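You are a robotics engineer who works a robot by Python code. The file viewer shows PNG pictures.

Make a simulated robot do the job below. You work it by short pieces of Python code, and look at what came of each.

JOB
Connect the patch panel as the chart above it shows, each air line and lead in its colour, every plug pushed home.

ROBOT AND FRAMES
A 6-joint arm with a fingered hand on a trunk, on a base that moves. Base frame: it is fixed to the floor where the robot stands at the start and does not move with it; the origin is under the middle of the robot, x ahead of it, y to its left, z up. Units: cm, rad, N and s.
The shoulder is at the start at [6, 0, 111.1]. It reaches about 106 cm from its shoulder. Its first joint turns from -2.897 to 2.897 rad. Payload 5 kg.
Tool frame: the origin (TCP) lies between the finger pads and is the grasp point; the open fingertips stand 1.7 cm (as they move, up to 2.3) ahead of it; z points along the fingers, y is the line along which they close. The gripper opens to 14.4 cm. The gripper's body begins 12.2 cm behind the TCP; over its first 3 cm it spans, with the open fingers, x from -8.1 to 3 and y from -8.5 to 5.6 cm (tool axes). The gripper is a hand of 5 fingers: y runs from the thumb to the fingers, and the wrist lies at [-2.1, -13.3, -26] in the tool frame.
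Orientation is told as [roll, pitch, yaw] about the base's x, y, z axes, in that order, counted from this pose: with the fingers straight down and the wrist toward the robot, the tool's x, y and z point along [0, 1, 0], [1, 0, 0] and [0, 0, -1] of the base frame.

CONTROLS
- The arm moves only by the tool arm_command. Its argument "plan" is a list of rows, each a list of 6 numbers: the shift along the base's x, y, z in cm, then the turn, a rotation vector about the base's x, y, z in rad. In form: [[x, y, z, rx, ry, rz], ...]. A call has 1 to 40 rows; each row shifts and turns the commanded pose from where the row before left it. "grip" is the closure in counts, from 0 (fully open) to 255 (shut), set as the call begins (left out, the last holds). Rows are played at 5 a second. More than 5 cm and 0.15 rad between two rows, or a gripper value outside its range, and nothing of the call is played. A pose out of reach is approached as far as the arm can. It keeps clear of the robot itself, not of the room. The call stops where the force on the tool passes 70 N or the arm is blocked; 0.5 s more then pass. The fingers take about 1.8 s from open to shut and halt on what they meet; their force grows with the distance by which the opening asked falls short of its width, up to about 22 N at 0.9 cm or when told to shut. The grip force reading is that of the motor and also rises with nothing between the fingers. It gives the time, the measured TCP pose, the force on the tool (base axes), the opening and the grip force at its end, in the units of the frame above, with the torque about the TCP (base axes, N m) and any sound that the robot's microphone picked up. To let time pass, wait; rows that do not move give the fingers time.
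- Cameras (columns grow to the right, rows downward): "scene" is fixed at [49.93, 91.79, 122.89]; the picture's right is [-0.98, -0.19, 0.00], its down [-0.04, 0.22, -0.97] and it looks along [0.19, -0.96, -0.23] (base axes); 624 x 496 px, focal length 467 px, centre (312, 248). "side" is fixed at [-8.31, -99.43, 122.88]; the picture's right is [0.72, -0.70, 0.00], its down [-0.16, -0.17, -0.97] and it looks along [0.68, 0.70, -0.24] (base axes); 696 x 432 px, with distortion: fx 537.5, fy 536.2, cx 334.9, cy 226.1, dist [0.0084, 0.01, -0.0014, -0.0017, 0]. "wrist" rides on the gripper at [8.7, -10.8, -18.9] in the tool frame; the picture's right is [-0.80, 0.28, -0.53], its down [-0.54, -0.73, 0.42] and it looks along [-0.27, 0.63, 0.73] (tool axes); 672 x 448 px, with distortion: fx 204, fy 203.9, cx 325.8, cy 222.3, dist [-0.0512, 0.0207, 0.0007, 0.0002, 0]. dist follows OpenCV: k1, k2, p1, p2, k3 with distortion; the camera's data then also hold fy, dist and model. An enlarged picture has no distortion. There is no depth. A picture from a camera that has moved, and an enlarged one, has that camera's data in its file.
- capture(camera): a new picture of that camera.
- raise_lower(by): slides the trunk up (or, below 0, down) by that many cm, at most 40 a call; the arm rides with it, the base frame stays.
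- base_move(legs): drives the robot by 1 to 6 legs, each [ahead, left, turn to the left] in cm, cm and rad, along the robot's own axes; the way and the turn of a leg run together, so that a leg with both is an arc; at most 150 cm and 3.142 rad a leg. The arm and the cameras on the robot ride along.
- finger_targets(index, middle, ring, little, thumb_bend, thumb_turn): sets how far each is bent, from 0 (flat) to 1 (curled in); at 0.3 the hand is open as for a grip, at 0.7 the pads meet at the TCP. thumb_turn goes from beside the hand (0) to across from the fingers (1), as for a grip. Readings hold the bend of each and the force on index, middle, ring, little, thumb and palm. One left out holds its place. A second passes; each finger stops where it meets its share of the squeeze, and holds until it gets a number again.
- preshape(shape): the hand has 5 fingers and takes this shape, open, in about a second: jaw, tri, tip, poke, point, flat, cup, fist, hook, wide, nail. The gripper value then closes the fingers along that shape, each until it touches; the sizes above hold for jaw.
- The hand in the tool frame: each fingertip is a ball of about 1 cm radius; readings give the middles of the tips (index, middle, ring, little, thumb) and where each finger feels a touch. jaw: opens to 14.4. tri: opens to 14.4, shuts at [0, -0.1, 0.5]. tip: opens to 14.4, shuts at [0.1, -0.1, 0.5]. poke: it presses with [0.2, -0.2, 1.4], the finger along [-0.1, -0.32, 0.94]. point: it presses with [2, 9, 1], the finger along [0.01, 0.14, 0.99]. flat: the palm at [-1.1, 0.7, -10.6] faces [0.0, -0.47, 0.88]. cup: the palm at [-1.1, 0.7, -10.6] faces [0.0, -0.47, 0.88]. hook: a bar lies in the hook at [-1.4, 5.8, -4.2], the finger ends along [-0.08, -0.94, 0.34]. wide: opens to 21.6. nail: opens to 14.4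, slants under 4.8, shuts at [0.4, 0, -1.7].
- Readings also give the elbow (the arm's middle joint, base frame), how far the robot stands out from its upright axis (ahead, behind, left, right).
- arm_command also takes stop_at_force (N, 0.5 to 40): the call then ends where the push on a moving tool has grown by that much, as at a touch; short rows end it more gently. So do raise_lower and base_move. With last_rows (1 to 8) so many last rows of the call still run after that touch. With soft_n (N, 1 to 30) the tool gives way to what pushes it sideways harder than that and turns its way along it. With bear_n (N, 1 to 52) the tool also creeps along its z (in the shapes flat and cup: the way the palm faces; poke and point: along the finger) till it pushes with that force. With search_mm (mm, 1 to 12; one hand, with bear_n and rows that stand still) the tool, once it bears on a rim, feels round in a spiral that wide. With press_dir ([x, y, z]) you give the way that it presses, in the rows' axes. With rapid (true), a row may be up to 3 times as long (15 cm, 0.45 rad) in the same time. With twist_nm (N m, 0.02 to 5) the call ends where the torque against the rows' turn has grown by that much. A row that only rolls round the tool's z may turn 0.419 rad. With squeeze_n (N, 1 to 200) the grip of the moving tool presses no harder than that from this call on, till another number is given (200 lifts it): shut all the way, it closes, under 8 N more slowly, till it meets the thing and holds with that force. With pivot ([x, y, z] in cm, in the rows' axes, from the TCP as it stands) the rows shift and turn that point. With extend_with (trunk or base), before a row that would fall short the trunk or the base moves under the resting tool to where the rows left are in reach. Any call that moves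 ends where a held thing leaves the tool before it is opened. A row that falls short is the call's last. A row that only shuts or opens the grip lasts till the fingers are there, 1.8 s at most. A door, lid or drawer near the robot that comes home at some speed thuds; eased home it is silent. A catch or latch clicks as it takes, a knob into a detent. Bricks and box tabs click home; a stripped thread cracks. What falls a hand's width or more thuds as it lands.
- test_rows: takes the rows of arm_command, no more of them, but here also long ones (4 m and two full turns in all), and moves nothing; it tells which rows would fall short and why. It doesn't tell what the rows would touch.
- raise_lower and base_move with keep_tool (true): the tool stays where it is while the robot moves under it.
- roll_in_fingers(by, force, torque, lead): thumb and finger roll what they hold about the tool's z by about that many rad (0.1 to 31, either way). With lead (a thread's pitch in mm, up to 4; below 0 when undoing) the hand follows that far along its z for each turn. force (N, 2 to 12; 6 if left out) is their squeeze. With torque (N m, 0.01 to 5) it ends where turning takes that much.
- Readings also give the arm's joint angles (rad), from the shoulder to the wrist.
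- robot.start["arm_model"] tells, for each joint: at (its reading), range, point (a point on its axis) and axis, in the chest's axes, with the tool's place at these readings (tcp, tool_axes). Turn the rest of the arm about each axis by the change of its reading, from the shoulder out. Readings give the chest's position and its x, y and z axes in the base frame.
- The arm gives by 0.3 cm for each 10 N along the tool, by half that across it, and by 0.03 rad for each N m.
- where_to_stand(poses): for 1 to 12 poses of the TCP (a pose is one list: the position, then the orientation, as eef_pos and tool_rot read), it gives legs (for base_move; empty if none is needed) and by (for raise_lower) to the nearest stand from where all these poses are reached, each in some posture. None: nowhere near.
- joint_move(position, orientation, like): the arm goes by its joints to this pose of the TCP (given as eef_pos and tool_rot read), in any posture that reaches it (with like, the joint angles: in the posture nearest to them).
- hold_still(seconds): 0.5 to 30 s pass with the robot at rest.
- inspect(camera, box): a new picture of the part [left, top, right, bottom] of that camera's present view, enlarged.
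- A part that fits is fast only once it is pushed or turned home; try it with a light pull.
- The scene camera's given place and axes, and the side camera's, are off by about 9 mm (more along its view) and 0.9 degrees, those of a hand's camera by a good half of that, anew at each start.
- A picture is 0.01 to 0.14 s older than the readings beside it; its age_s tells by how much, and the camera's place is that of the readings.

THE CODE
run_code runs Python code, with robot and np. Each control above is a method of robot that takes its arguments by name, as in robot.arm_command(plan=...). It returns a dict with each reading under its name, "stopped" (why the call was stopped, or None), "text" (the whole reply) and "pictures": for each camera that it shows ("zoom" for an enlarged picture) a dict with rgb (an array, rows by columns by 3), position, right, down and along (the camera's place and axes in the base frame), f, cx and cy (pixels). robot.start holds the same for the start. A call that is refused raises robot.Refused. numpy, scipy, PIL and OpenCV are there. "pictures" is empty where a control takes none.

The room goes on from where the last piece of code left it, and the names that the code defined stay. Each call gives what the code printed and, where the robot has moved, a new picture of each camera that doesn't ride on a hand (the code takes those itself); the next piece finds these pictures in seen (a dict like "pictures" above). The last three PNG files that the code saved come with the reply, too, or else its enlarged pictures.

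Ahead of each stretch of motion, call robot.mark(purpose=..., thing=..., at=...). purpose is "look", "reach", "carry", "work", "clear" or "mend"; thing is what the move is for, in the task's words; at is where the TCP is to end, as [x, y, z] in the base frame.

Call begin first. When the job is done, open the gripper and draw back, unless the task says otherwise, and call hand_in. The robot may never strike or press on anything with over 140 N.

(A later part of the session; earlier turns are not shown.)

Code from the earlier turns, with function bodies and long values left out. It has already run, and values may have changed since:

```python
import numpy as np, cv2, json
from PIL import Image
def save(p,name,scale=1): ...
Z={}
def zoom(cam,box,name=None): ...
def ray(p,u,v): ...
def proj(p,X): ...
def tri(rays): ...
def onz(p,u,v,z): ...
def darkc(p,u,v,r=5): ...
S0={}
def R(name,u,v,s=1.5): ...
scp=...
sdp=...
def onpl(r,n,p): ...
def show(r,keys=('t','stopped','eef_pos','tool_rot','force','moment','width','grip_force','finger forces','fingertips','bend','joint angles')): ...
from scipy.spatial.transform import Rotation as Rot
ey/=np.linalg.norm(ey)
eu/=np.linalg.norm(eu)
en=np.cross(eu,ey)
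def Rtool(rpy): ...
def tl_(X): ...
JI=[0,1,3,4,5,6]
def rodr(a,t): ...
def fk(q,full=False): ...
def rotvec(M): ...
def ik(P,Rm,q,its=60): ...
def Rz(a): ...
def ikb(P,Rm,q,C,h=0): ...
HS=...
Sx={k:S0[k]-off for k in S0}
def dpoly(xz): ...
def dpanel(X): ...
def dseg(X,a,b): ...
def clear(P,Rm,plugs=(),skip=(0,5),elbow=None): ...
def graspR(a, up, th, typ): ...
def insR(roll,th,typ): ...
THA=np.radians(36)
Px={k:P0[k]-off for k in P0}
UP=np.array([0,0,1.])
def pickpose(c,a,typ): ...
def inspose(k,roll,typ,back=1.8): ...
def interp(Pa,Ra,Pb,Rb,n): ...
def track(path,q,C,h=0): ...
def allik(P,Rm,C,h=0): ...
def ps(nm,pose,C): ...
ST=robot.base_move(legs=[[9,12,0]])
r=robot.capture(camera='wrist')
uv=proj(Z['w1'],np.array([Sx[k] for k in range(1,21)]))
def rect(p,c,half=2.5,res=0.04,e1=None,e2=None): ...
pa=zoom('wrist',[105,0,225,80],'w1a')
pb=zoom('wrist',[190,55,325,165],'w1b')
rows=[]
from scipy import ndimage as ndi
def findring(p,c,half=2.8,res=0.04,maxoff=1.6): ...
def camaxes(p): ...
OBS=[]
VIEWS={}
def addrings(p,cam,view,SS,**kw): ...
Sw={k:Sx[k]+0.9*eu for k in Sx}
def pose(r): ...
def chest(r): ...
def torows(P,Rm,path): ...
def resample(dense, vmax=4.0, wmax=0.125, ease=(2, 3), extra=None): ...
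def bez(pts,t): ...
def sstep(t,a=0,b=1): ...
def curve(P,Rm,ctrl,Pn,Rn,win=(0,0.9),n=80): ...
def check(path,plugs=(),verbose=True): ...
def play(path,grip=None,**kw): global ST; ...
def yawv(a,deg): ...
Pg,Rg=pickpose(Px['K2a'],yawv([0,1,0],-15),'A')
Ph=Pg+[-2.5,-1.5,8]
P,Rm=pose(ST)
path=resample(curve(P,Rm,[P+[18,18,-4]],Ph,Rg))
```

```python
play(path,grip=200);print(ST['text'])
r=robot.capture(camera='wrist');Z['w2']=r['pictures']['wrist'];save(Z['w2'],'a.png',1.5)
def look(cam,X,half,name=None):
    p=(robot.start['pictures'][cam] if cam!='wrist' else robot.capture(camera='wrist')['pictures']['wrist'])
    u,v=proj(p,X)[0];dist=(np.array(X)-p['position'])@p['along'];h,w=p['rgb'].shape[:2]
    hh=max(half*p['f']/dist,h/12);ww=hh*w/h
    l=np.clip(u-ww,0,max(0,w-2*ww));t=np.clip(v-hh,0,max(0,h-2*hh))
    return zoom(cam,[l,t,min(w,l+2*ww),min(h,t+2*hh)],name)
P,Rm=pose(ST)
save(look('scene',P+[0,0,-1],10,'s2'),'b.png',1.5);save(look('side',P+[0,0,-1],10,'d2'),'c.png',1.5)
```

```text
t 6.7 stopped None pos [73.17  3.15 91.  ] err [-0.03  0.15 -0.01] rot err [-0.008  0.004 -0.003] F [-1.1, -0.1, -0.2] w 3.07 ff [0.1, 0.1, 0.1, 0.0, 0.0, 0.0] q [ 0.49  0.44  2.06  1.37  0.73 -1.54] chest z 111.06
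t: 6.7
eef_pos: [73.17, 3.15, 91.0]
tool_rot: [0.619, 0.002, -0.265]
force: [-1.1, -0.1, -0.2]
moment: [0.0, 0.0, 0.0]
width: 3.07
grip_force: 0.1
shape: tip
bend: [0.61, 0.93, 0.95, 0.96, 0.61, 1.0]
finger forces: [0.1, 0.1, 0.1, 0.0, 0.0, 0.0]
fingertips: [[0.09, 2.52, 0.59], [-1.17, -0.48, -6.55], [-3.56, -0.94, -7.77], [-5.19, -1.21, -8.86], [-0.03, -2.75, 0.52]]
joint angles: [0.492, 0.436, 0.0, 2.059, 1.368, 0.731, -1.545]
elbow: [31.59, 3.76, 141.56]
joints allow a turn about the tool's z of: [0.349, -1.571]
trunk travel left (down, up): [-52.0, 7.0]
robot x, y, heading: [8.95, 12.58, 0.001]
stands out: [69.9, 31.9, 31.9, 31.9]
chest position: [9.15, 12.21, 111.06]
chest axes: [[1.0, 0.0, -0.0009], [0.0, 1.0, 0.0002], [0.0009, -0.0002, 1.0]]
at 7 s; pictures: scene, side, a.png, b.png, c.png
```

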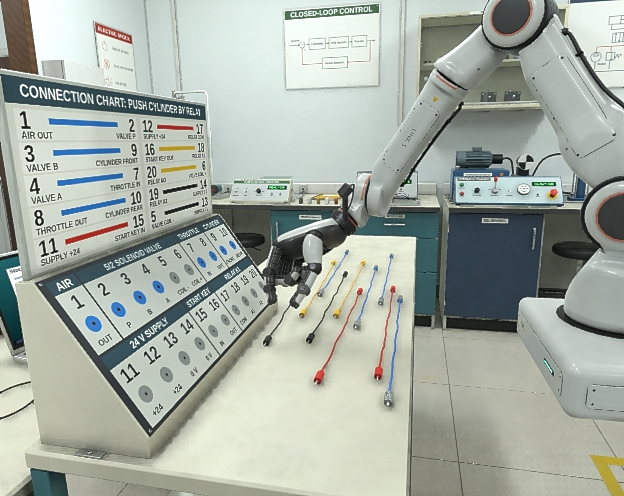

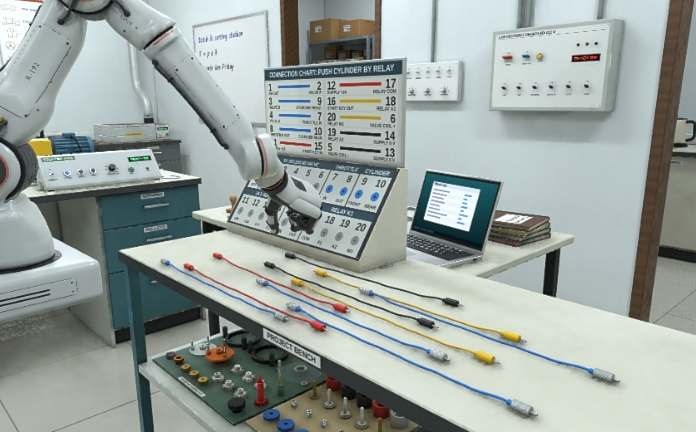

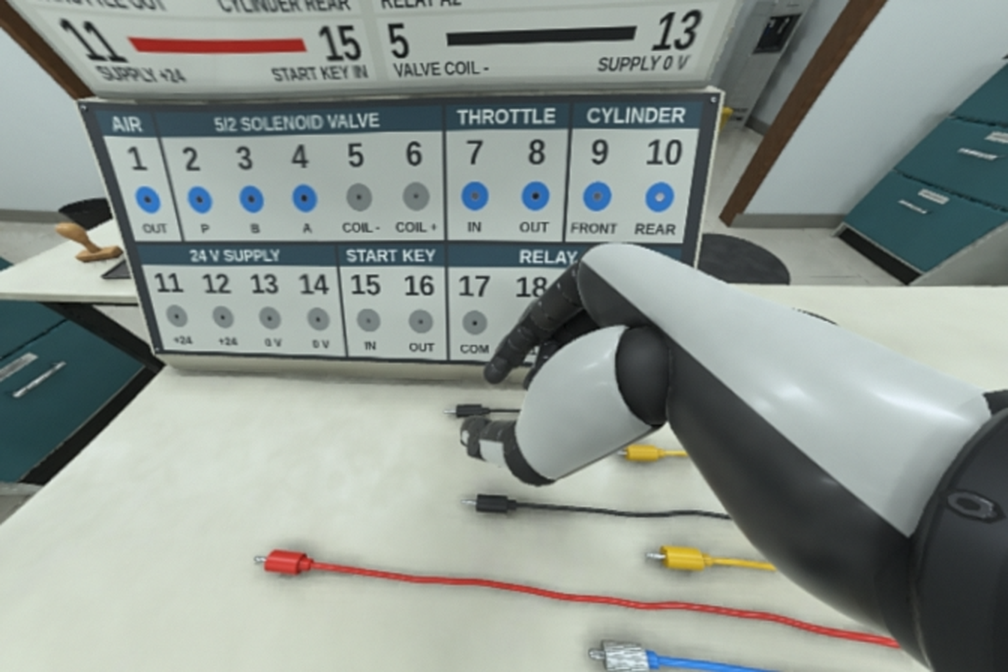

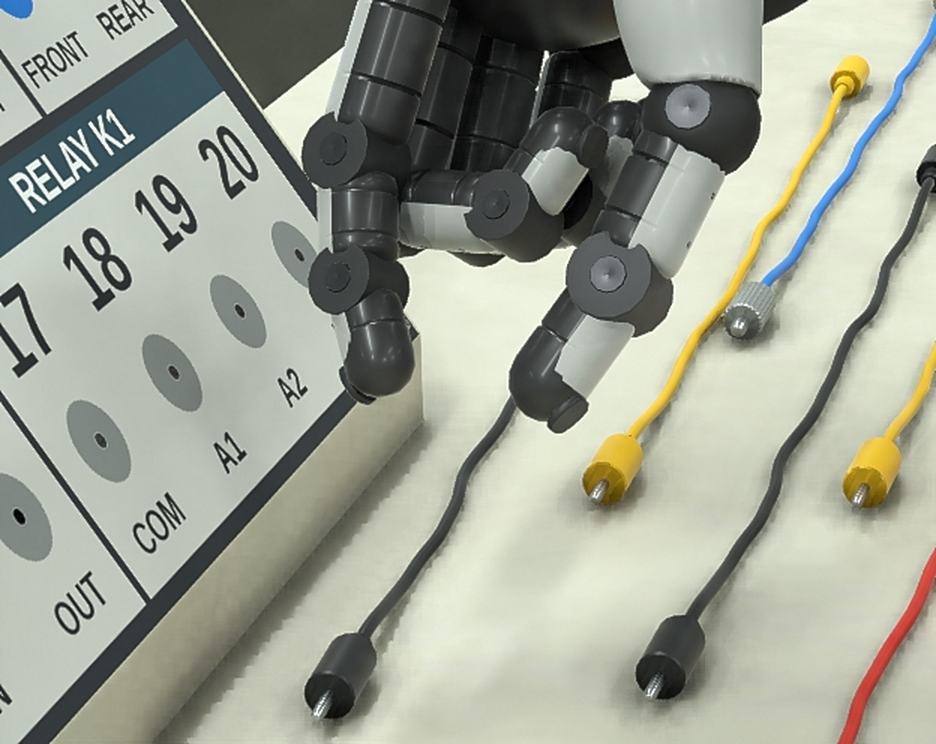

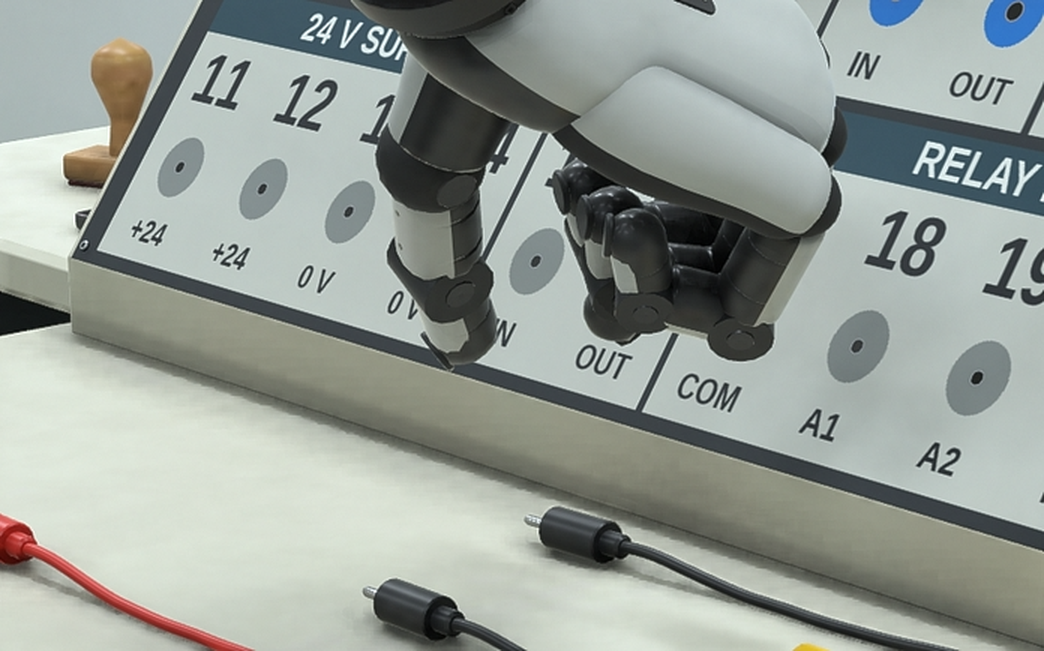

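```python
from scipy.optimize import least_squares
for i,b in enumerate([[80,110,260,230],[220,110,400,230],[330,90,470,183]]):
    p=zoom('wrist',b,'w2_%d'%i);print(addrings(p,'wrist','w2',Sx,half=3.0,maxoff=1.7))
PTOBS=[]  # (view, name, xy)
TOOLOBS=[] # (view, world point, xy, sigma cm)
def nxy(p,u,v,s=1.5):
    o,d=ray(p,(u+0.5)/s-0.5,(v+0.5)/s-0.5);c=np.linalg.solve(np.stack([p['right'],p['down'],p['along']],1),d);return c[:2]/c[2]
CAMS=['scene','side','wrist']
c0=np.mean([Sx[k] for k in Sx],0);Rp0=np.stack([ey,eu,en],1) # cols
def model(x):
    c=c0+x[:3];Rp=Rot.from_rotvec(x[3:6]).as_matrix()@Rp0
    S={k:c+Rp[:,0]*(4.5-(k-1)%10)*x[6]+Rp[:,1]*(0.5 if k<=10 else -0.5)*x[7] for k in range(1,21)}
    cam={n:(x[8+6*i:11+6*i],Rot.from_rotvec(x[11+6*i:14+6*i]).as_matrix()) for i,n in enumerate(CAMS)}
    return S,Rp,cam
def fit(verbose=True):
    global CAL,SK,EY,EU,EN,XFIT
    wv=[v for v in VIEWS if VIEWS[v][0]=='wrist']
    def res(x):
        S,Rp,cam=model(x);out=[];VP={}
        for v,(cn,pos,M) in VIEWS.items():
            o=pos+M@cam[cn][0];Mr=M@cam[cn][1]
            if cn=='wrist':
                j=26+6*wv.index(v);o=o+x[j:j+3];Mr=Rot.from_rotvec(x[j+3:j+6]).as_matrix()@Mr
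            VP[v]=(o,Mr)
        for v,k,xy in OBS:
            o,Mr=VP[v];c=(S[k]-o)@Mr;out+=list((c[:2]-xy*c[2])/0.03)
        for v,X,xy,sg in TOOLOBS:
            o,Mr=VP[v];c=(X-o)@Mr;out+=list((c[:2]-xy*c[2])/sg)
        for i,n in enumerate(CAMS):
            s=0.55 if n=='wrist' else 1
            out+=list(x[8+6*i:11+6*i]/(0.55*s))+list(x[11+6*i:14+6*i]/(0.009*s))
        for i in range(len(wv)): out+=list(x[26+6*i:29+6*i]/0.05)+list(x[29+6*i:32+6*i]/0.0015)
        out.append(Rp[2,0]/0.001)
        return np.array(out)
    x=np.zeros(26+6*len(wv));x[6]=5.6;x[7]=12.2
    s=least_squares(res,x);x=s.x;XFIT=x;cov=np.linalg.inv(s.jac.T@s.jac);sd_=np.sqrt(np.diag(cov))
    SK,Rp,CAL=model(x);EY,EU,EN=Rp.T
    if verbose:
        print('rms',np.sqrt(np.mean(s.fun[:2*len(OBS)]**2))*0.03,'centre',c0+x[:3],'+-',sd_[:3],'pitch',x[6:8],'EN',EN,'slope',np.degrees(np.arcsin(EU[2])),'EY',EY)
        for i,n in enumerate(CAMS): print(n,x[8+6*i:14+6*i],'+-',sd_[8+6*i:14+6*i])
        if TOOLOBS: print('tool res',s.fun[2*len(OBS):2*len(OBS)+2*len(TOOLOBS)].round(1))
fit()
p=look('wrist',Px['K2a']+[0,0,3],6,'w2p');save(p,'a.png',1.5)
P2,R2=pose(ST);FT2=np.array(ST['fingertips'])
```

```text
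[1, 2, 3, 4, 5, 11, 12, 13, 14, 15]
[5, 6, 7, 8, 15, 16, 17]
[8, 9, 10]
rms 0.005476975995698605 centre [86.793 13.349 93.816] +- [0.25  0.186 0.225] pitch [ 5.594 12.062] EN [-0.818  0.024  0.574] slope 54.94945705171817 EY [ 0.029  1.    -0.   ]
scene [0.093 0.189 0.051 0.006 0.001 0.016] +- [0.322 0.233 0.269 0.001 0.002 0.003]
side [-0.331  0.04   0.589  0.004 -0.001  0.009] +- [0.337 0.292 0.322 0.002 0.002 0.002]
wrist [-0.039  0.051 -0.012 -0.002 -0.005 -0.006] +- [0.18  0.187 0.235 0.002 0.002 0.002]
at 7 s; pictures: a.png
```

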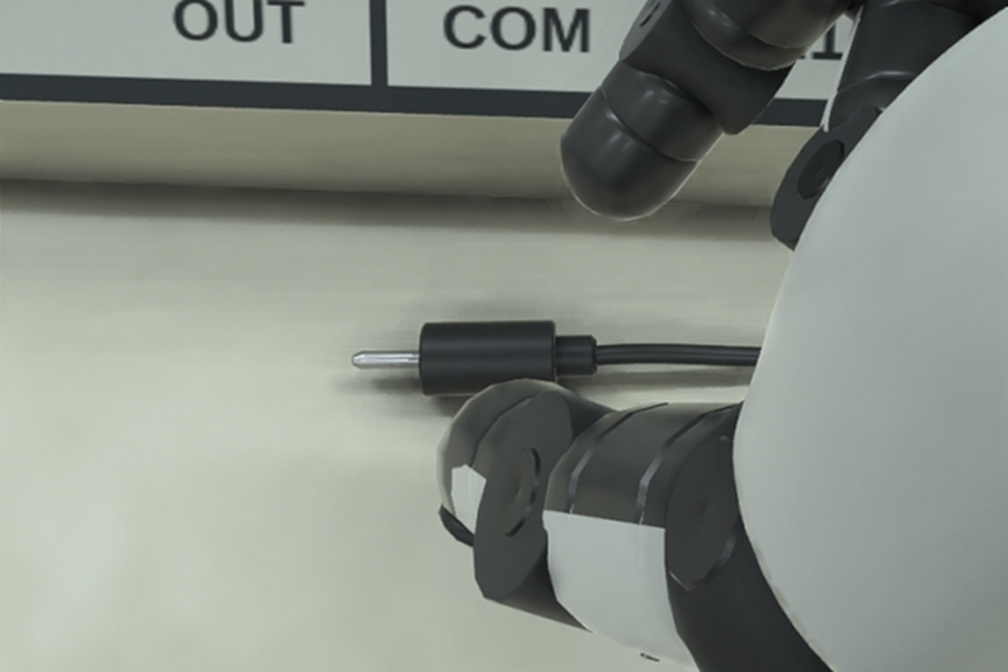

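```python
def cal(p,cam):
    q=dict(p);M=camaxes(p);q['position']=np.array(p['position'])+M@CAL[cam][0];Mr=M@CAL[cam][1]
    q['right'],q['down'],q['along']=Mr.T;return q
def overlay(p,cam,items,s=1.5):
    q=cal(p,cam);im=cv2.resize(p['rgb'],None,fx=s,fy=s,interpolation=cv2.INTER_CUBIC)
    f=lambda X:np.round(((proj(q,X)+0.5)*s-0.5)*16).astype(np.int32)
    for it in items:
        if it[0]=='ball':
            X=np.array(it[1]);d=X-q['position'];d/=np.linalg.norm(d);a=np.cross(d,[0,0.3,1]);a/=np.linalg.norm(a);b=np.cross(d,a);t=np.linspace(0,2*np.pi,40)[:,None]
            cv2.polylines(im,[f(X+it[2]*(a*np.cos(t)+b*np.sin(t)))],True,(0,255,0),1,cv2.LINE_AA,4)
        elif it[0]=='line': cv2.polylines(im,[f(np.array(it[1]))],False,it[2] if len(it)>2 else (255,0,255),1,cv2.LINE_AA,4)
    return im
tips=[('ball',P2+R2@FT2[0],0.95),('ball',P2+R2@FT2[4],1.05)]
for n,c,f in (('w2p','wrist','a.png'),('s2','scene','b.png'),('d2','side','c.png')): Image.fromarray(overlay(Z[n],c,tips)).save(f)
```

```text
at 7 s; pictures: a.png, b.png, c.png
```

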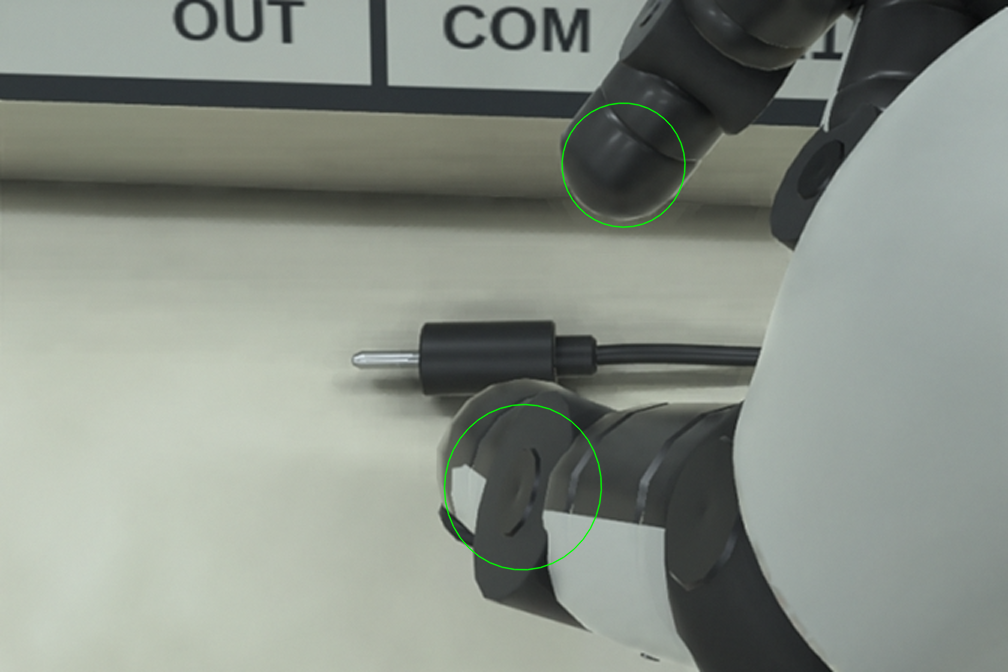

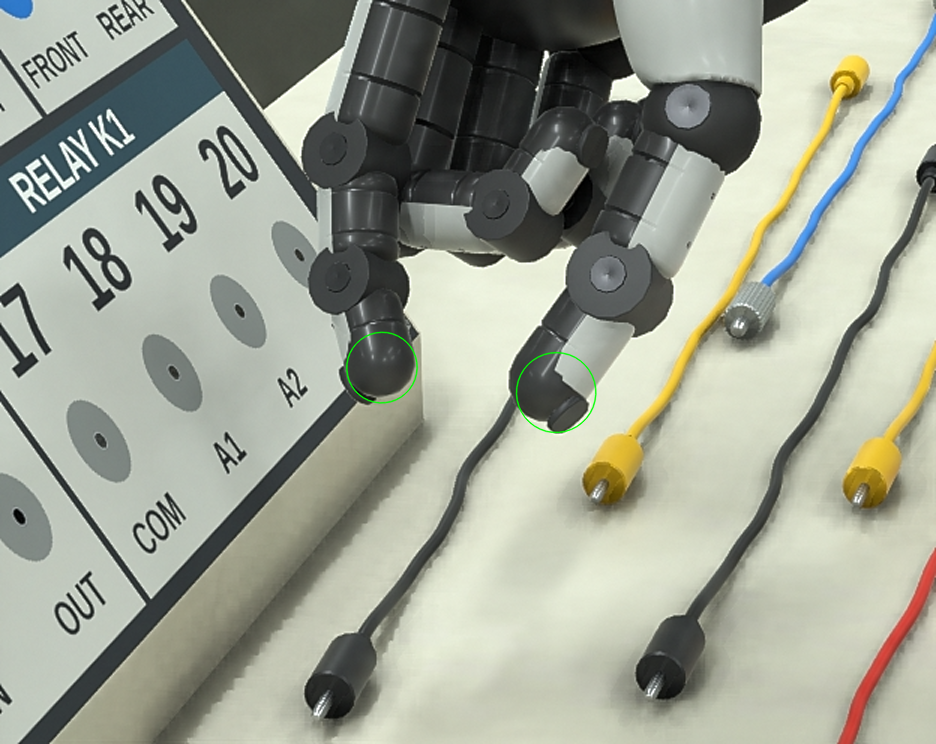

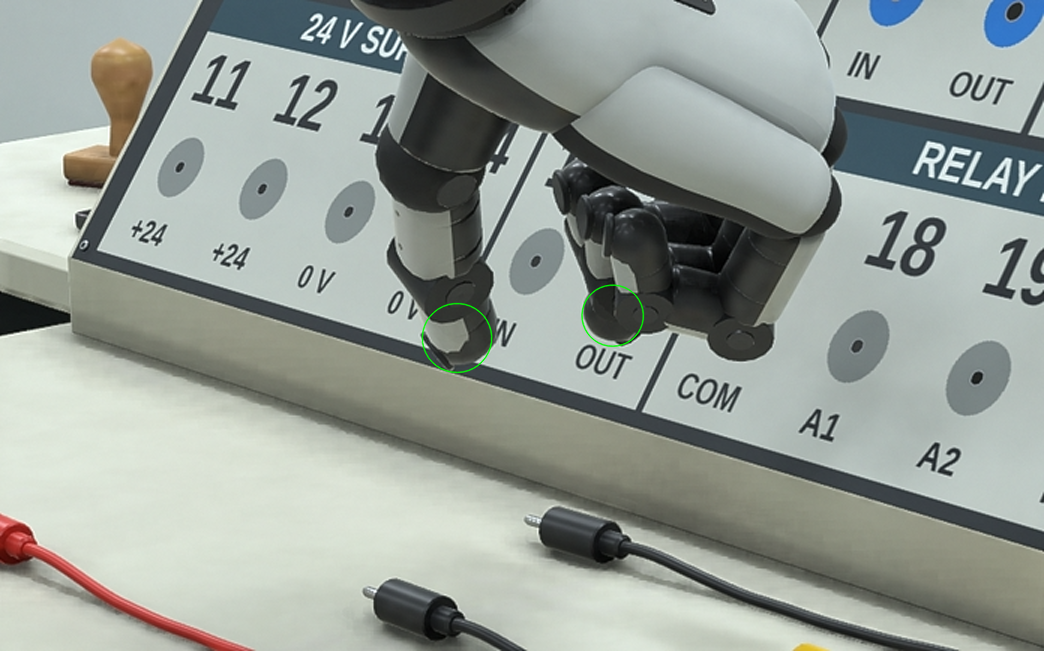

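```python
CAMOF={}
def camof(p):
    for n in ('scene','side'):
        if np.linalg.norm(np.array(p['position'])-robot.start['pictures'][n]['position'])<0.01: return n
    return 'wrist'
def RC(name,u,v,s=1.5):
    p=Z[name];return ray(cal(p,camof(p)),(u+0.5)/s-0.5,(v+0.5)/s-0.5)
X,e=tri([RC('w2p',351,359),RC('s2',318,715),RC('d2',526,519)]);print('tip',X,e);tip=X
X,e=tri([RC('w2p',594,355),RC('d2',621,546)]);print('boot',X,e);boot=X
a=(tip-boot);print(np.linalg.norm(a));a/=np.linalg.norm(a);print(a)
zc=(tip[2]+boot[2])/2
def alongax(r,p,a):
    o,d=r;n=np.cross(d,np.cross(d,a));return ((o-p)@n)/(a@n)
for q in [(419,359),(555,356),(597,355)]: print(alongax(RC('w2p',*q),tip,a))
p=cal(Z['w2p'],'wrist');D=(tip-p['position'])@p['along'];print('px/cm',p['f']*1.5/D,'dia',72/(p['f']*1.5/D),'pin',17/(p['f']*1.5/D),'boot',39/(p['f']*1.5/D))
for k in sorted(scp):
    X,e=tri([RC(*scp[k]),RC(*sdp[k])]);Px[k]=X;print(k,X,np.round(e,2))
for k in SK: Sx[k]=SK[k]
ey,eu,en=EY,EU,EN
cc=SK[15]
tr=onpl(RC('side_panel',965,97),en,cc);br=onpl(RC('side_panel',750,578),en,cc);tl=onpl(RC('side_panel',243,12),en,cc);bl=onpl(RC('side_panel',66,371),en,cc)
print(tr,br,tl,bl)
for q in [(752,641),(1004,95),(996,570),(985,90)]: print(q,onpl(RC('side_panel',*q),ey,tr))
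print('chart top right',onpl(RC('h1',1030,187),ey,tr))
print('panel edge',onpl(RC('w2p',500,116),en,cc),onpl(RC('w2p',100,103),en,cc))
print('foot',onpl(RC('d2',72,331),ey,bl))
```

```text
tip [76.249  8.263 82.793] [0.05596304184598525, 0.04612421049424367, 0.050574067152214235]
boot [76.418  3.597 82.797] [0.02322222691860485, 0.02322222691858766]
4.668772697475159
[-0.036  0.999 -0.001]
-1.277383039701636
-3.923724994622093
-4.739230395126097
px/cm 51.40126392134526 dia 1.4007437659543769 pin 0.3307311669614501 boot 0.7587362065586207
B1a [51.095 24.002 82.857] [0.03 0.03]
B1b [ 49.666 -24.347  82.87 ] [0.02 0.02]
B2a [ 54.454 -22.035  82.836] [0.02 0.02]
B2b [ 53.019 -70.47   82.789] [0.02 0.02]
B3a [58.971 -5.683 82.818] [0.02 0.02]
B3b [ 57.577 -54.098  82.83 ] [0.03 0.03]
B4a [ 70.746 -26.345  82.792] [0.01 0.01]
B4b [ 69.321 -74.846  82.772] [0.02 0.02]
K1a [67.78   3.274 82.804] [0.03 0.03]
K1b [ 66.413 -45.286  82.777] [0.02 0.02]
K2a [76.331  5.75  82.777] [0.01 0.01]
K2b [ 78.136 -42.732  82.759] [0. 0.]
R1a [53.121 16.196 82.822] [0.04 0.04]
R1b [ 51.694 -32.34   82.799] [0.02 0.02]
R2a [63.144 19.158 82.791] [0.03 0.03]
R2b [ 60.48  -29.203  82.777] [0.02 0.02]
Y1a [ 64.347 -11.358  82.784] [0. 0.]
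Y1b [ 62.191 -59.756  82.777] [0.02 0.02]
Y2a [ 72.311 -10.587  82.76 ] [0. 0.]
Y2b [ 71.961 -59.001  82.742] [0. 0.]
[ 94.197 -16.035 105.602] [ 79.864 -15.753  85.167] [ 95.947  42.652 105.628] [81.615 42.461 85.215]
(752, 641) [ 80.14  -15.623  82.079]
(1004, 95) [ 97.02  -16.118 105.431]
(996, 570) [ 97.226 -16.126  81.798]
(985, 90) [ 95.626 -16.077 105.798]
chart top right [ 95.61  -16.074 131.536]
panel edge [80.442  5.527 85.096] [80.679 13.707 85.09 ]
foot [81.301 42.47  82.23 ]
at 7 s; pictures: none, as the robot has not moved
```

```python
ZT=82.09
p=look('wrist',P2+R2@np.array([0.3,3.5,-2.5]),4.5,'w2k');save(p,'a.png',1.5)
def tl2(X): return R2.T@(X-P2)
xt=R2[:,0]
for nm,q,x in [('idx dip',(338,277),1.1),('idx pip',(333,148),1.5),('th ip',(608,273),1.1),('mid dip',(497,203),-0.4)]:
    print(nm,tl2(onpl(RC('s2',*q),xt,P2+xt*x)))
print('th ip',tl2(tri([RC('s2',608,273),RC('w2p',522,490)])[0]))
for nm,q,x in [('little pip',(738,340),-7.5),('little dip',(645,315),-6.8),('th ip',(462,293),-1.1)]:
    print(nm,tl2(onpl(RC('d2',*q),xt,P2+xt*x)))
sp=[('ball',P2+R2@h[:3],h[3]) for h in HS[:21]]
Image.fromarray(overlay(Z['s2'],'scene',sp)).save('b.png');Image.fromarray(overlay(Z['d2'],'side',sp)).save('c.png')
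```

```text
idx dip [ 1.1    4.017 -1.46 ]
idx pip [ 1.5    5.081 -4.96 ]
th ip [ 1.1   -3.932 -2.586]
mid dip [-0.4    0.692 -4.555]
th ip [ 1.343 -4.051 -2.519]
little pip [-7.5    1.754 -6.719]
little dip [-6.8   -1.136 -7.552]
th ip [-1.1   -3.672 -2.797]
at 7 s; pictures: a.png, b.png, c.png
```

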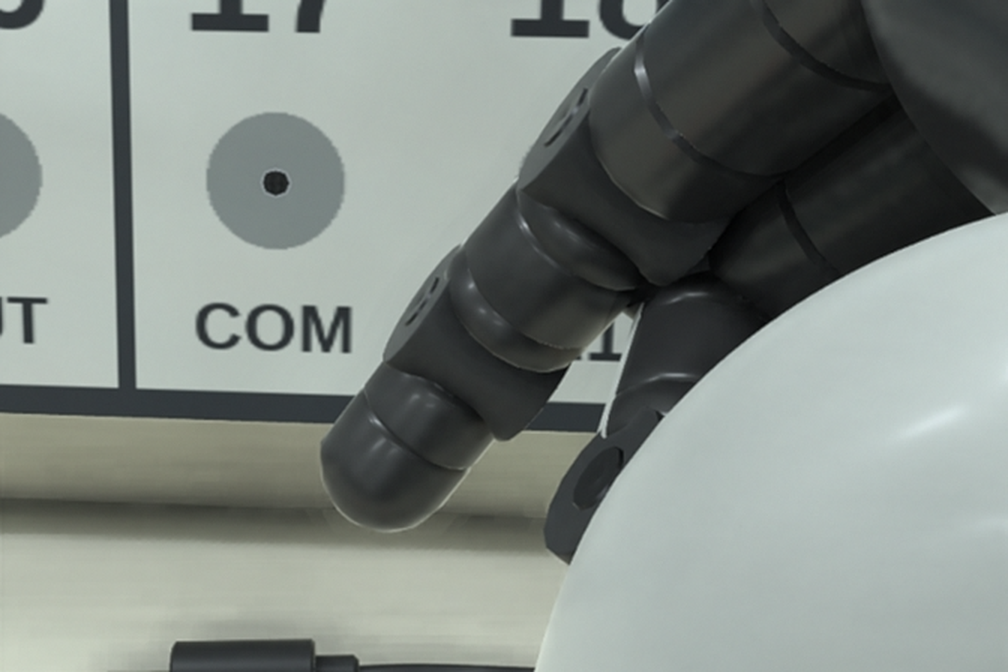

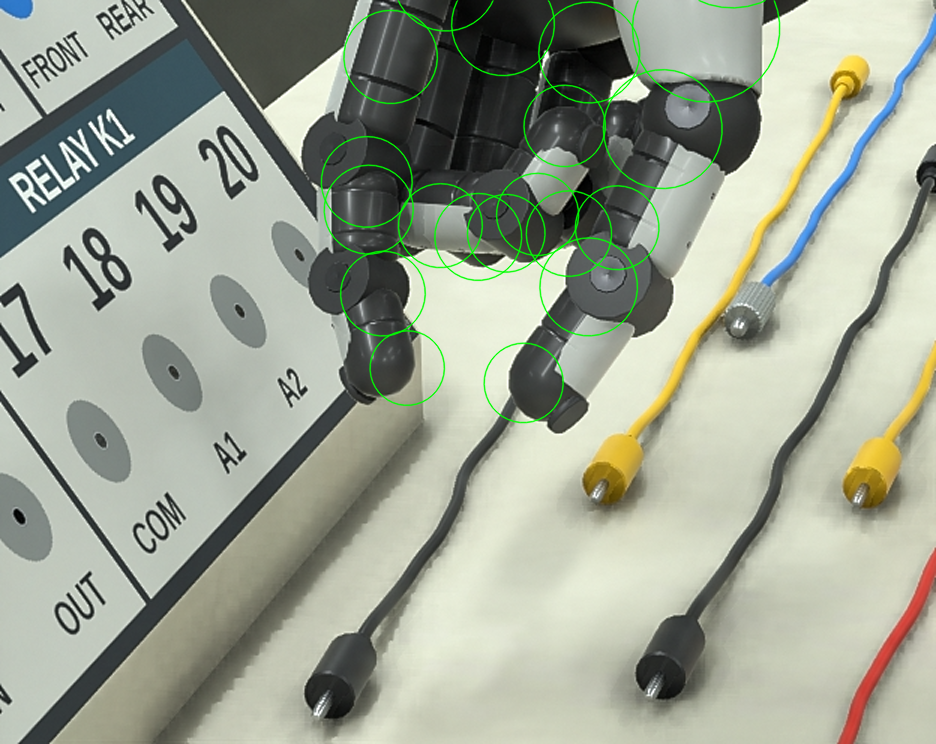

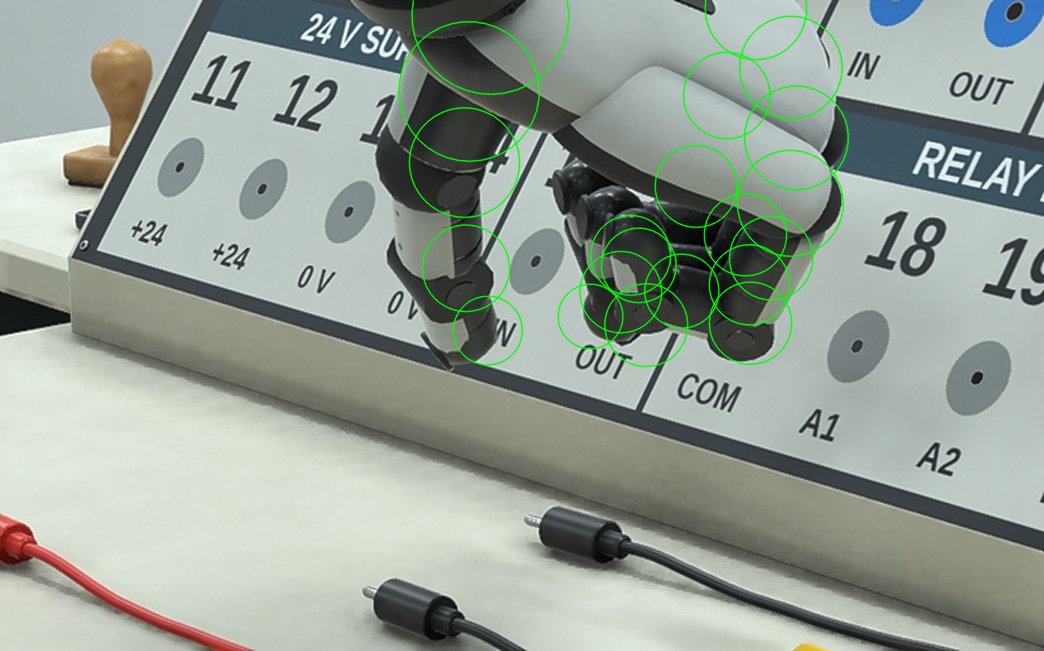

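```python
HS0=np.array([[0.09,2.52,0.5,0.95],[0.2,4.0,-1.46,1.15],[0.5,5.1,-4.96,1.25],[0.9,5.0,-8,1.3],[1.2,4.7,-11.3,1.5],
[0,-2.7,0.4,1.05],[0.1,-3.85,-2.6,1.4],[0.3,-4.9,-6.6,1.6],[0.3,-5,-10,2.2],[0.3,-4.7,-13,2.2],
[-1.4,4.2,-4.7,1.25],[-1.4,0.7,-4.5,1.2],[-3.8,3.4,-5.2,1.25],[-3.6,0,-5.6,1.2],[-3.7,1.8,-5.3,1.1],[-6.5,1.9,-6.7,1.25],[-5.8,-1.0,-7.4,1.2],[-6.5,2.2,-9,1.2],[-6.6,2.5,-11.4,1.5],[-3.8,4,-11,1.5],[-1.3,4.8,-11.3,1.5],
[-5.5,-1,-13.5,2.6],[0.6,0,-14,2.6],[-2.2,-4.5,-16.5,4.2],[-2.1,-7.5,-19,4.6],[-2.1,-10.3,-22,4.8],[-2.1,-13.3,-26,5.5],[9.2,-11.5,-20.8,2.9],[5.5,-9,-19.5,1.5]])
def setw(w):
    global HS
    HS=HS0.copy();d=(w-3.07)/2
    HS[[0,1,2,3],1]+=d*np.array([1,0.8,0.5,0.25]);HS[[5,6,7,8],1]-=d*np.array([1,0.8,0.5,0.25])
poly=np.array([[80.66,70],[80.66,85.1],[95.05,105.6],[96.2,105.8],[96.2,131.6],[98,131.6],[98,70]]);PY=(-16.1,42.6)
def dpanel(X):
    xz=np.stack([X[:,0]-0.029*(X[:,1]-13),X[:,2]],1);d=dpoly(xz)
    dy=np.maximum(PY[0]-X[:,1],X[:,1]-PY[1])
    return np.where(dy>0,np.hypot(np.maximum(d,0),dy),d)
setw(3.07)
aK=np.array([-0.036,0.999,0]);aK/=np.linalg.norm(aK);lat=np.cross(aK,UP)
cK=np.array([76.25,8.26,0])-aK*(1.28+1.55)
def idxpose(latoff,yaw,h=1.1):
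    Rm=graspR(yawv(aK,yaw),UP,THA,'A');X=cK+lat*latoff;X[2]=ZT+h
    return X-Rm@HS[0,:3],Rm
for yaw in (0,-10,-15,-20,-25,-30):
    for lo in (1.9,1.2,0.6):
        P,Rm=idxpose(lo,yaw);X=P+HS[:,:3]@Rm.T;d=dpanel(X)-HS[:,3]
        print(yaw,lo,d[[0,1,2,10,12,15]].round(2),'thumb lat',((X[5]-cK)@lat).round(2))
```

```text
0 1.9 [ 1.24 -0.5  -0.14 -0.24 -0.27  0.94] thumb lat -3.32
0 1.2 [1.94 0.19 0.43 0.33 0.39 1.64] thumb lat -4.02
0 0.6 [2.54 0.79 0.92 0.82 0.98 2.24] thumb lat -4.62
-10 1.9 [ 1.24 -0.31  0.28  0.37  0.82  2.6 ] thumb lat -3.26
-10 1.2 [1.94 0.39 0.85 0.95 1.51 3.3 ] thumb lat -3.96
-10 0.6 [2.54 0.98 1.34 1.44 2.1  3.9 ] thumb lat -4.56
-15 1.9 [ 1.24 -0.2   0.51  0.69  1.38  3.42] thumb lat -3.18
-15 1.2 [1.94 0.5  1.08 1.27 2.07 4.12] thumb lat -3.88
-15 0.6 [2.54 1.1  1.57 1.78 2.67 4.72] thumb lat -4.48
-20 1.9 [ 1.24 -0.08  0.76  1.02  1.95  4.22] thumb lat -3.05
-20 1.2 [1.94 0.62 1.33 1.6  2.64 4.92] thumb lat -3.75
-20 0.6 [2.54 1.22 1.82 2.13 3.24 5.52] thumb lat -4.35
-25 1.9 [1.24 0.05 1.01 1.35 2.5  4.99] thumb lat -2.89
-25 1.2 [1.94 0.75 1.58 1.95 3.2  5.69] thumb lat -3.59
-25 0.6 [2.54 1.35 2.07 2.5  3.79 6.29] thumb lat -4.19
-30 1.9 [1.24 0.18 1.27 1.69 3.05 5.73] thumb lat -2.69
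-30 1.2 [1.94 0.88 1.84 2.32 3.75 6.43] thumb lat -3.39
-30 0.6 [2.54 1.48 2.33 2.87 4.34 7.03] thumb lat -3.99
at 7 s; pictures: none, as the robot has not moved
```

```python
P,Rm=pose(ST)
P1,R1=idxpose(1.78,-25,1.35)
d1=curve(P,Rm,[P1+[-0.3,0,5],P1+[0,0,2]],P1,R1,win=(0,0.6),n=40)
d2=[idxpose(1.78-1.13*t,-25*(1-sstep(t,0.15,1)),1.35-0.1*t) for t in np.linspace(0,1,20)[1:]]
path=resample(d1,vmax=1.5,wmax=0.08,ease=(1,2))+resample([d1[-1]]+d2,vmax=0.35,wmax=0.07,ease=(1,1))
check(path)
robot.mark(purpose='reach',thing='black lead plug',at=[float(x) for x in path[-1][0]])
play(path,stop_at_force=4)
P,Rm=pose(ST)
save(look('wrist',P,4,'w'),'a.png',1.5);save(look('scene',P,5,'s'),'b.png',1.5);save(look('side',P,5,'d'),'c.png',1.5)
```

```text
rows 15 ikerr 0.000 max dq 0.13 clear table/panel/plugs [ 1.8  0.2 99. ] end q [ 0.49  0.72  1.82  1.14  0.94 -1.69]
t 12.3 stopped None pos [74.49  5.01 83.57] err [-0.01  0.01 -0.12] rot err [0.008 0.003 0.003] F [-0.9, 0.3, 0.4] w 3.07 ff [0.0, 0.0, 0.0, 0.0, 0.1, 0.0] q [ 0.49  0.72  1.81  1.13  0.95 -1.68] chest z 111.06
at 12 s; pictures: scene, side, a.png, b.png, c.png
```

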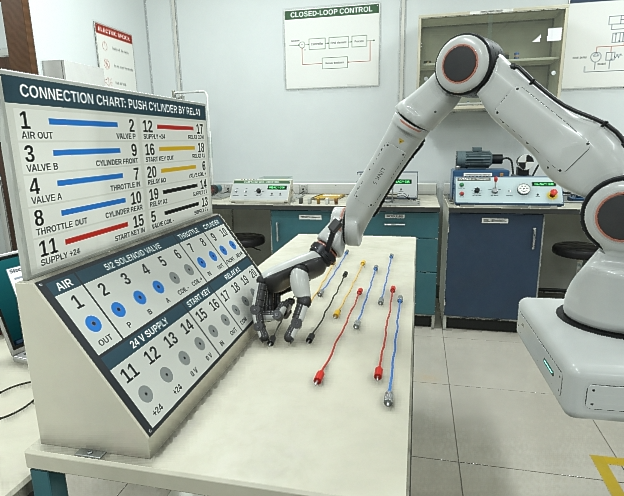

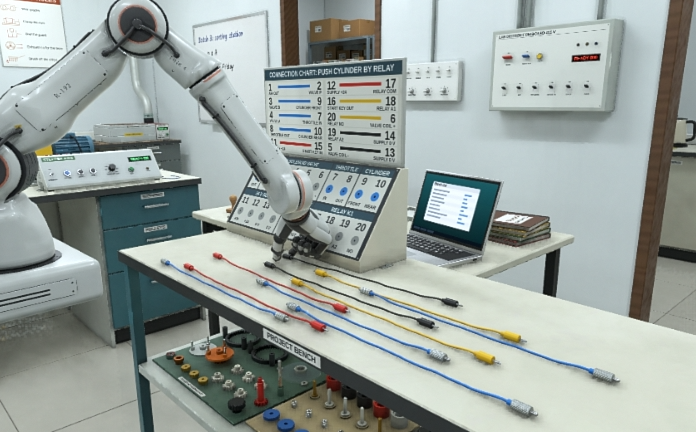

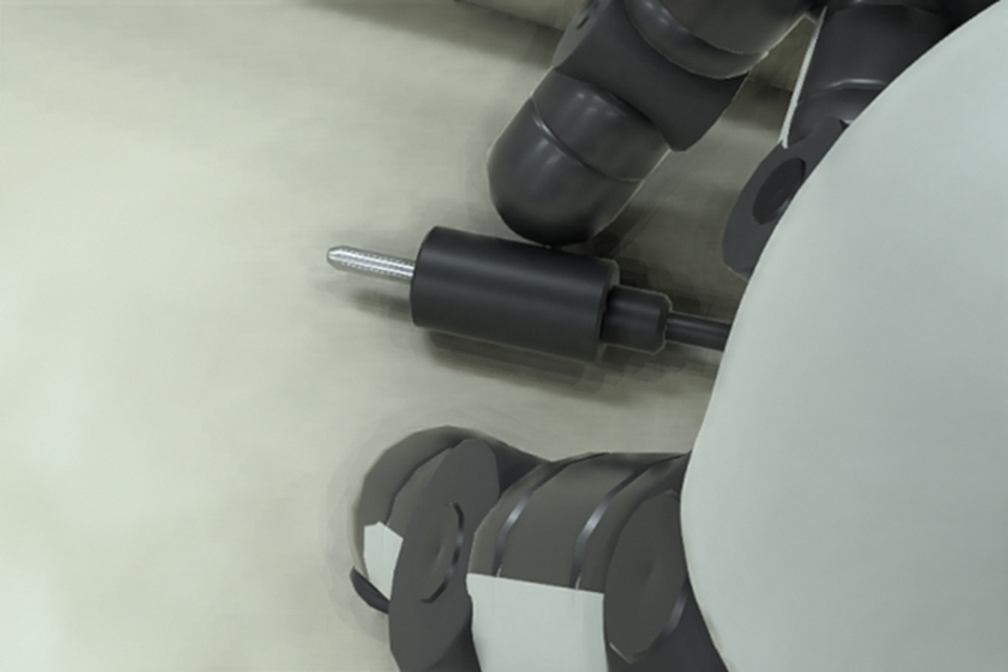

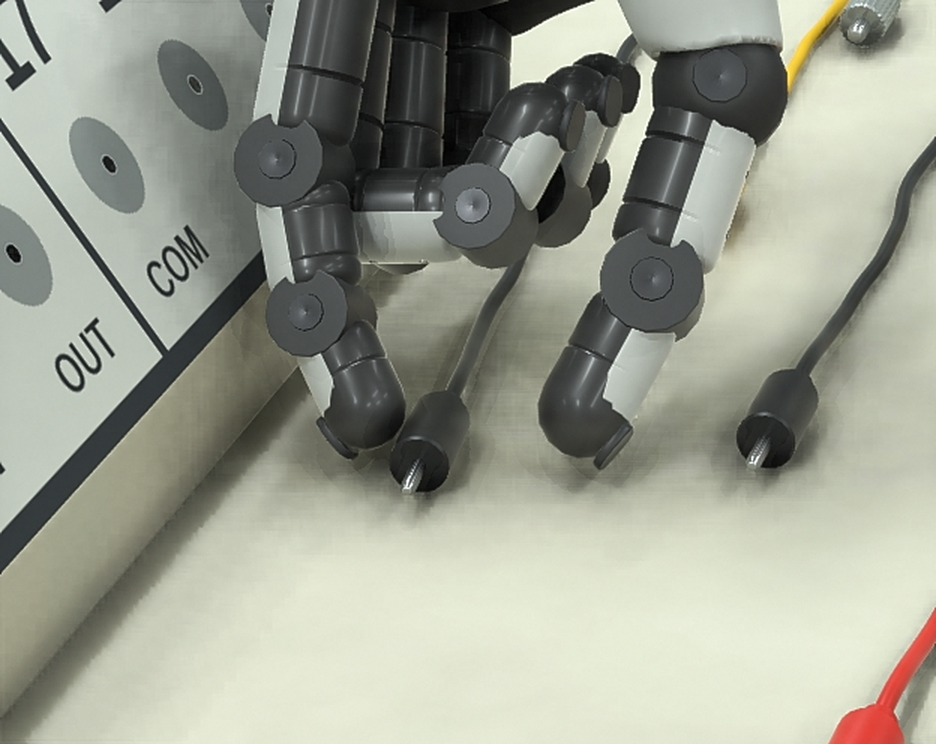

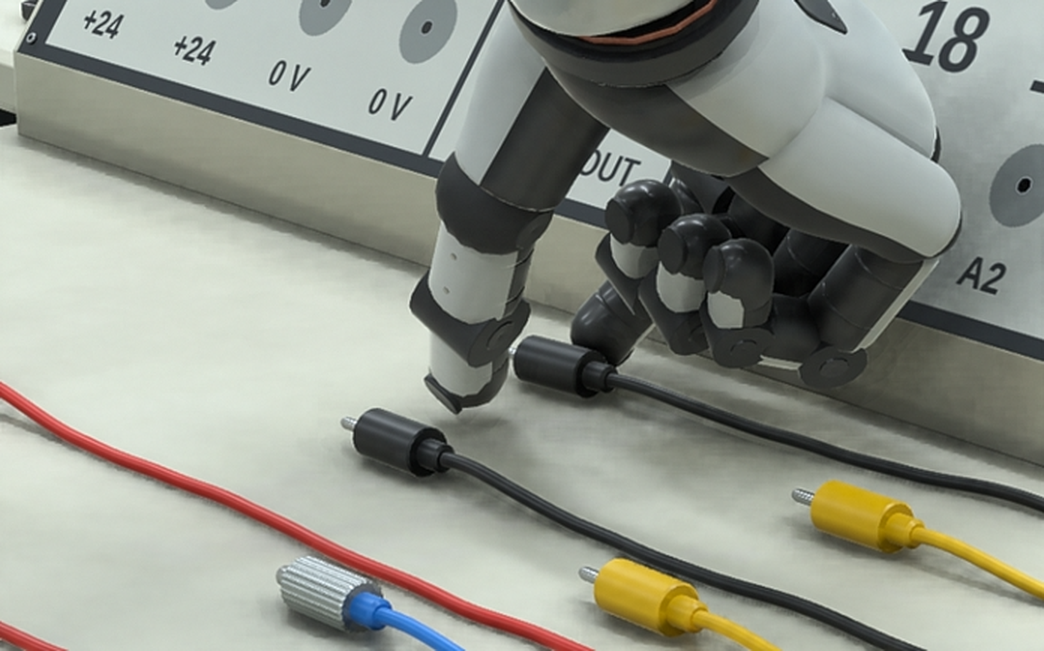

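```python
from scipy.optimize import minimize
DIM={'e':dict(r=0.7,h=1.31,pr=0.16,pl=1.29,br=0.38,bl=0.8),'a':dict(r=0.72,h=1.31,pr=0.28,pl=1.0,br=0.42,bl=0.8)}
def plugedges(c,a,o,kind):
    # silhouette polylines (3D) of a plug, seen from o
    D=DIM[kind];v=c-o;v/=np.linalg.norm(v);s=np.cross(a,v);s/=np.linalg.norm(s);w=np.cross(s,a) # w: away from camera
    va=v@a;L=[];t=np.linspace(0,1,12)[:,None];tn=abs(va)/np.sqrt(1-va*va)
    for sg in (1,-1):
        L.append(c+sg*s*D['r']+a*D['h']*(2*t-1)*0.92)
        p0=D['h']+(D['r']*tn if va>0 else 0)+0.05;p1=D['h']+D['pl']-D['pr']
        if p1>p0: L.append(c+sg*s*D['pr']+a*(p0+(p1-p0)*t))
        b0=D['h']+(D['r']*tn if va<0 else 0)+0.05;b1=D['h']+D['bl']-0.1
        if b1>b0: L.append(c+sg*s*D['br']-a*(b0+(b1-b0)*t[::2]))
    for e_ in (1,-1):
        far=(e_*va>0) # this end faces away
        ang=np.linspace(0.1,np.pi-0.1,14)[:,None]
        if far: L.append(c+e_*a*D['h']+D['r']*(s*np.cos(ang)-w*np.sin(ang)))
        else:
            for rg in (np.linspace(0.1,0.8,5),np.linspace(np.pi-0.8,np.pi-0.1,5)):
                L.append(c+e_*a*D['h']+D['r']*(s*np.cos(rg[:,None])+w*np.sin(rg[:,None])))
    if not(va>0 and D['r']*tn>D['pl']-0.1):
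        ap=a-v*va;ap/=np.linalg.norm(ap);ang=np.linspace(0.2,np.pi-0.2,8)[:,None]
        L.append(c+a*(D['h']+D['pl']-D['pr'])+D['pr']*(s*np.cos(ang)+ap*np.sin(ang)))
    return L
def prep(p,sig):
    g=np.sqrt(p['rgb'].astype(np.float32)+8)
    return [cv2.Sobel(cv2.GaussianBlur(g,(0,0),sig),cv2.CV_32F,dx,1-dx,ksize=3)*sig/8 for dx in (1,0)]
def samp(G,uv): return cv2.remap(G,uv[None,:,0].astype(np.float32),uv[None,:,1].astype(np.float32),cv2.INTER_LINEAR)[0]
def occl(X,o,sph):
    d=X-o;L=np.linalg.norm(d,axis=1);d=d/L[:,None];m=np.zeros(len(X),bool)
    for cs,rs in sph:
        t=d@(cs-o);m|=(t<L)&(np.linalg.norm(o+d*t[:,None]-cs,axis=1)<rs)
    return m
def handsph():
    P,Rm=pose(ST);setw(ST['width']);H=HS.copy();ft=np.array(ST['fingertips'])
    H[0,:3]=ft[0]-[0,0,0.1];H[5,:3]=ft[4]-[0,-0.05,0.15];H[0,3]=0.92;H[5,3]=1.0
    H=np.vstack([H,(H[0]+H[1])/2,(H[1]+H[2])/2,(H[5]+H[6])/2,(H[6]+H[7])/2,(H[10]+H[11])/2])
    return [(P+Rm@h[:3],h[3]) for h in H if np.linalg.norm(P+Rm@h[:3]-(P+Rm@np.array([8.7,-10.8,-18.9])))>6]
def fitplug(names,c,a,kind,table=False,sigs=(5,2.5,1.2),tries=5,spread=0.25):
    Q=[cal(Z[n],camof(Z[n])) for n in names];sph=handsph();c=np.array(c,float);a=np.array(a,float)/np.linalg.norm(a)
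    e1=np.cross(a,UP);e1/=np.linalg.norm(e1);e2=np.cross(e1,a)
    def un(x):
        if table: cc=c+e1*x[0]+a*x[1];cc[2]=ZT+0.7;aa=a+e1*x[2]/2
        else: cc=c+e1*x[0]+a*x[1]+e2*x[3];aa=a+e1*x[2]/2+e2*x[4]/2
        return cc,aa/np.linalg.norm(aa)
    def score(x,Gs):
        cc,aa=un(x);tot=0
        for q,G in zip(Q,Gs):
            L=plugedges(cc,aa,q['position'],kind);X=np.vstack(L);uv=proj(q,X);i=0;N=[]
            for l in L: N.append(np.gradient(uv[i:i+len(l)],axis=0));i+=len(l)
            N=np.vstack(N);N/=np.linalg.norm(N,axis=1)[:,None]+1e-9
            g=np.linalg.norm(samp(G[0],uv)*N[:,1:]-samp(G[1],uv)*N[:,:1],axis=1)
            g=np.tanh(g/2.0);vis=~occl(X,q['position'],sph)
            tot+=(g*vis).sum()+0.3*(~vis).sum()
        return -tot
    n=3 if table else 5;rng=np.random.default_rng(0);GG=[[prep(q,s) for q in Q] for s in sigs];best=None
    for tr_ in range(tries):
        x=np.zeros(n) if tr_==0 else rng.normal(0,spread,n)
        for s,Gs in zip(sigs,GG):
            r=minimize(score,x,args=(Gs,),method='Nelder-Mead',options=dict(initial_simplex=np.vstack([x,x+np.eye(n)*0.035*s]),xatol=0.004,fatol=0.02,maxfev=250));x=r.x
        if best is None or r.fun<best[0]: best=(r.fun,x)
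    return (*un(best[1]),-best[0])
def showfit(names,plugs,kind,fn='a.png',half=3.6,extra=()):
    tiles=[]
    for n in names:
        q=cal(Z[n],camof(Z[n]));c=plugs[0][0];uv=proj(q,c)[0];pc=q['f']/((c-q['position'])@q['along']);s=250/(half*pc)
        q2=dict(q);M=np.array([[s,0,250-s*uv[0]],[0,s,250-s*uv[1]]]);im=cv2.warpAffine(q['rgb'],M,(500,500),flags=cv2.INTER_CUBIC)
        im=(255*(im/255.)**0.75).astype(np.uint8)
        f=lambda X:np.round((proj(q,X)*s+M[:,2])*16).astype(np.int32)
        for cc,aa in plugs:
            for l in plugedges(cc,aa,q['position'],kind): cv2.polylines(im,[f(l)],False,(255,0,255),1,cv2.LINE_AA,4)
        for l in extra: cv2.polylines(im,[f(np.array(l))],False,(0,200,0),1,cv2.LINE_AA,4)
        tiles.append(im)
    Image.fromarray(np.hstack(tiles)).save(fn)
import time;t0=time.time()
c,a,s=fitplug(['w','s','d'],Px['K2a']+[-1,0,0],[0,1,0],'e',table=True);print(c,a,s,time.time()-t0)
showfit(['w','s','d'],[(c,a)],'e')
```

```text
[75.426  5.428 82.79 ] [-0.081  0.997  0.   ] 102.40542610211573 6.0249552726745605
at 12 s; pictures: a.png
```

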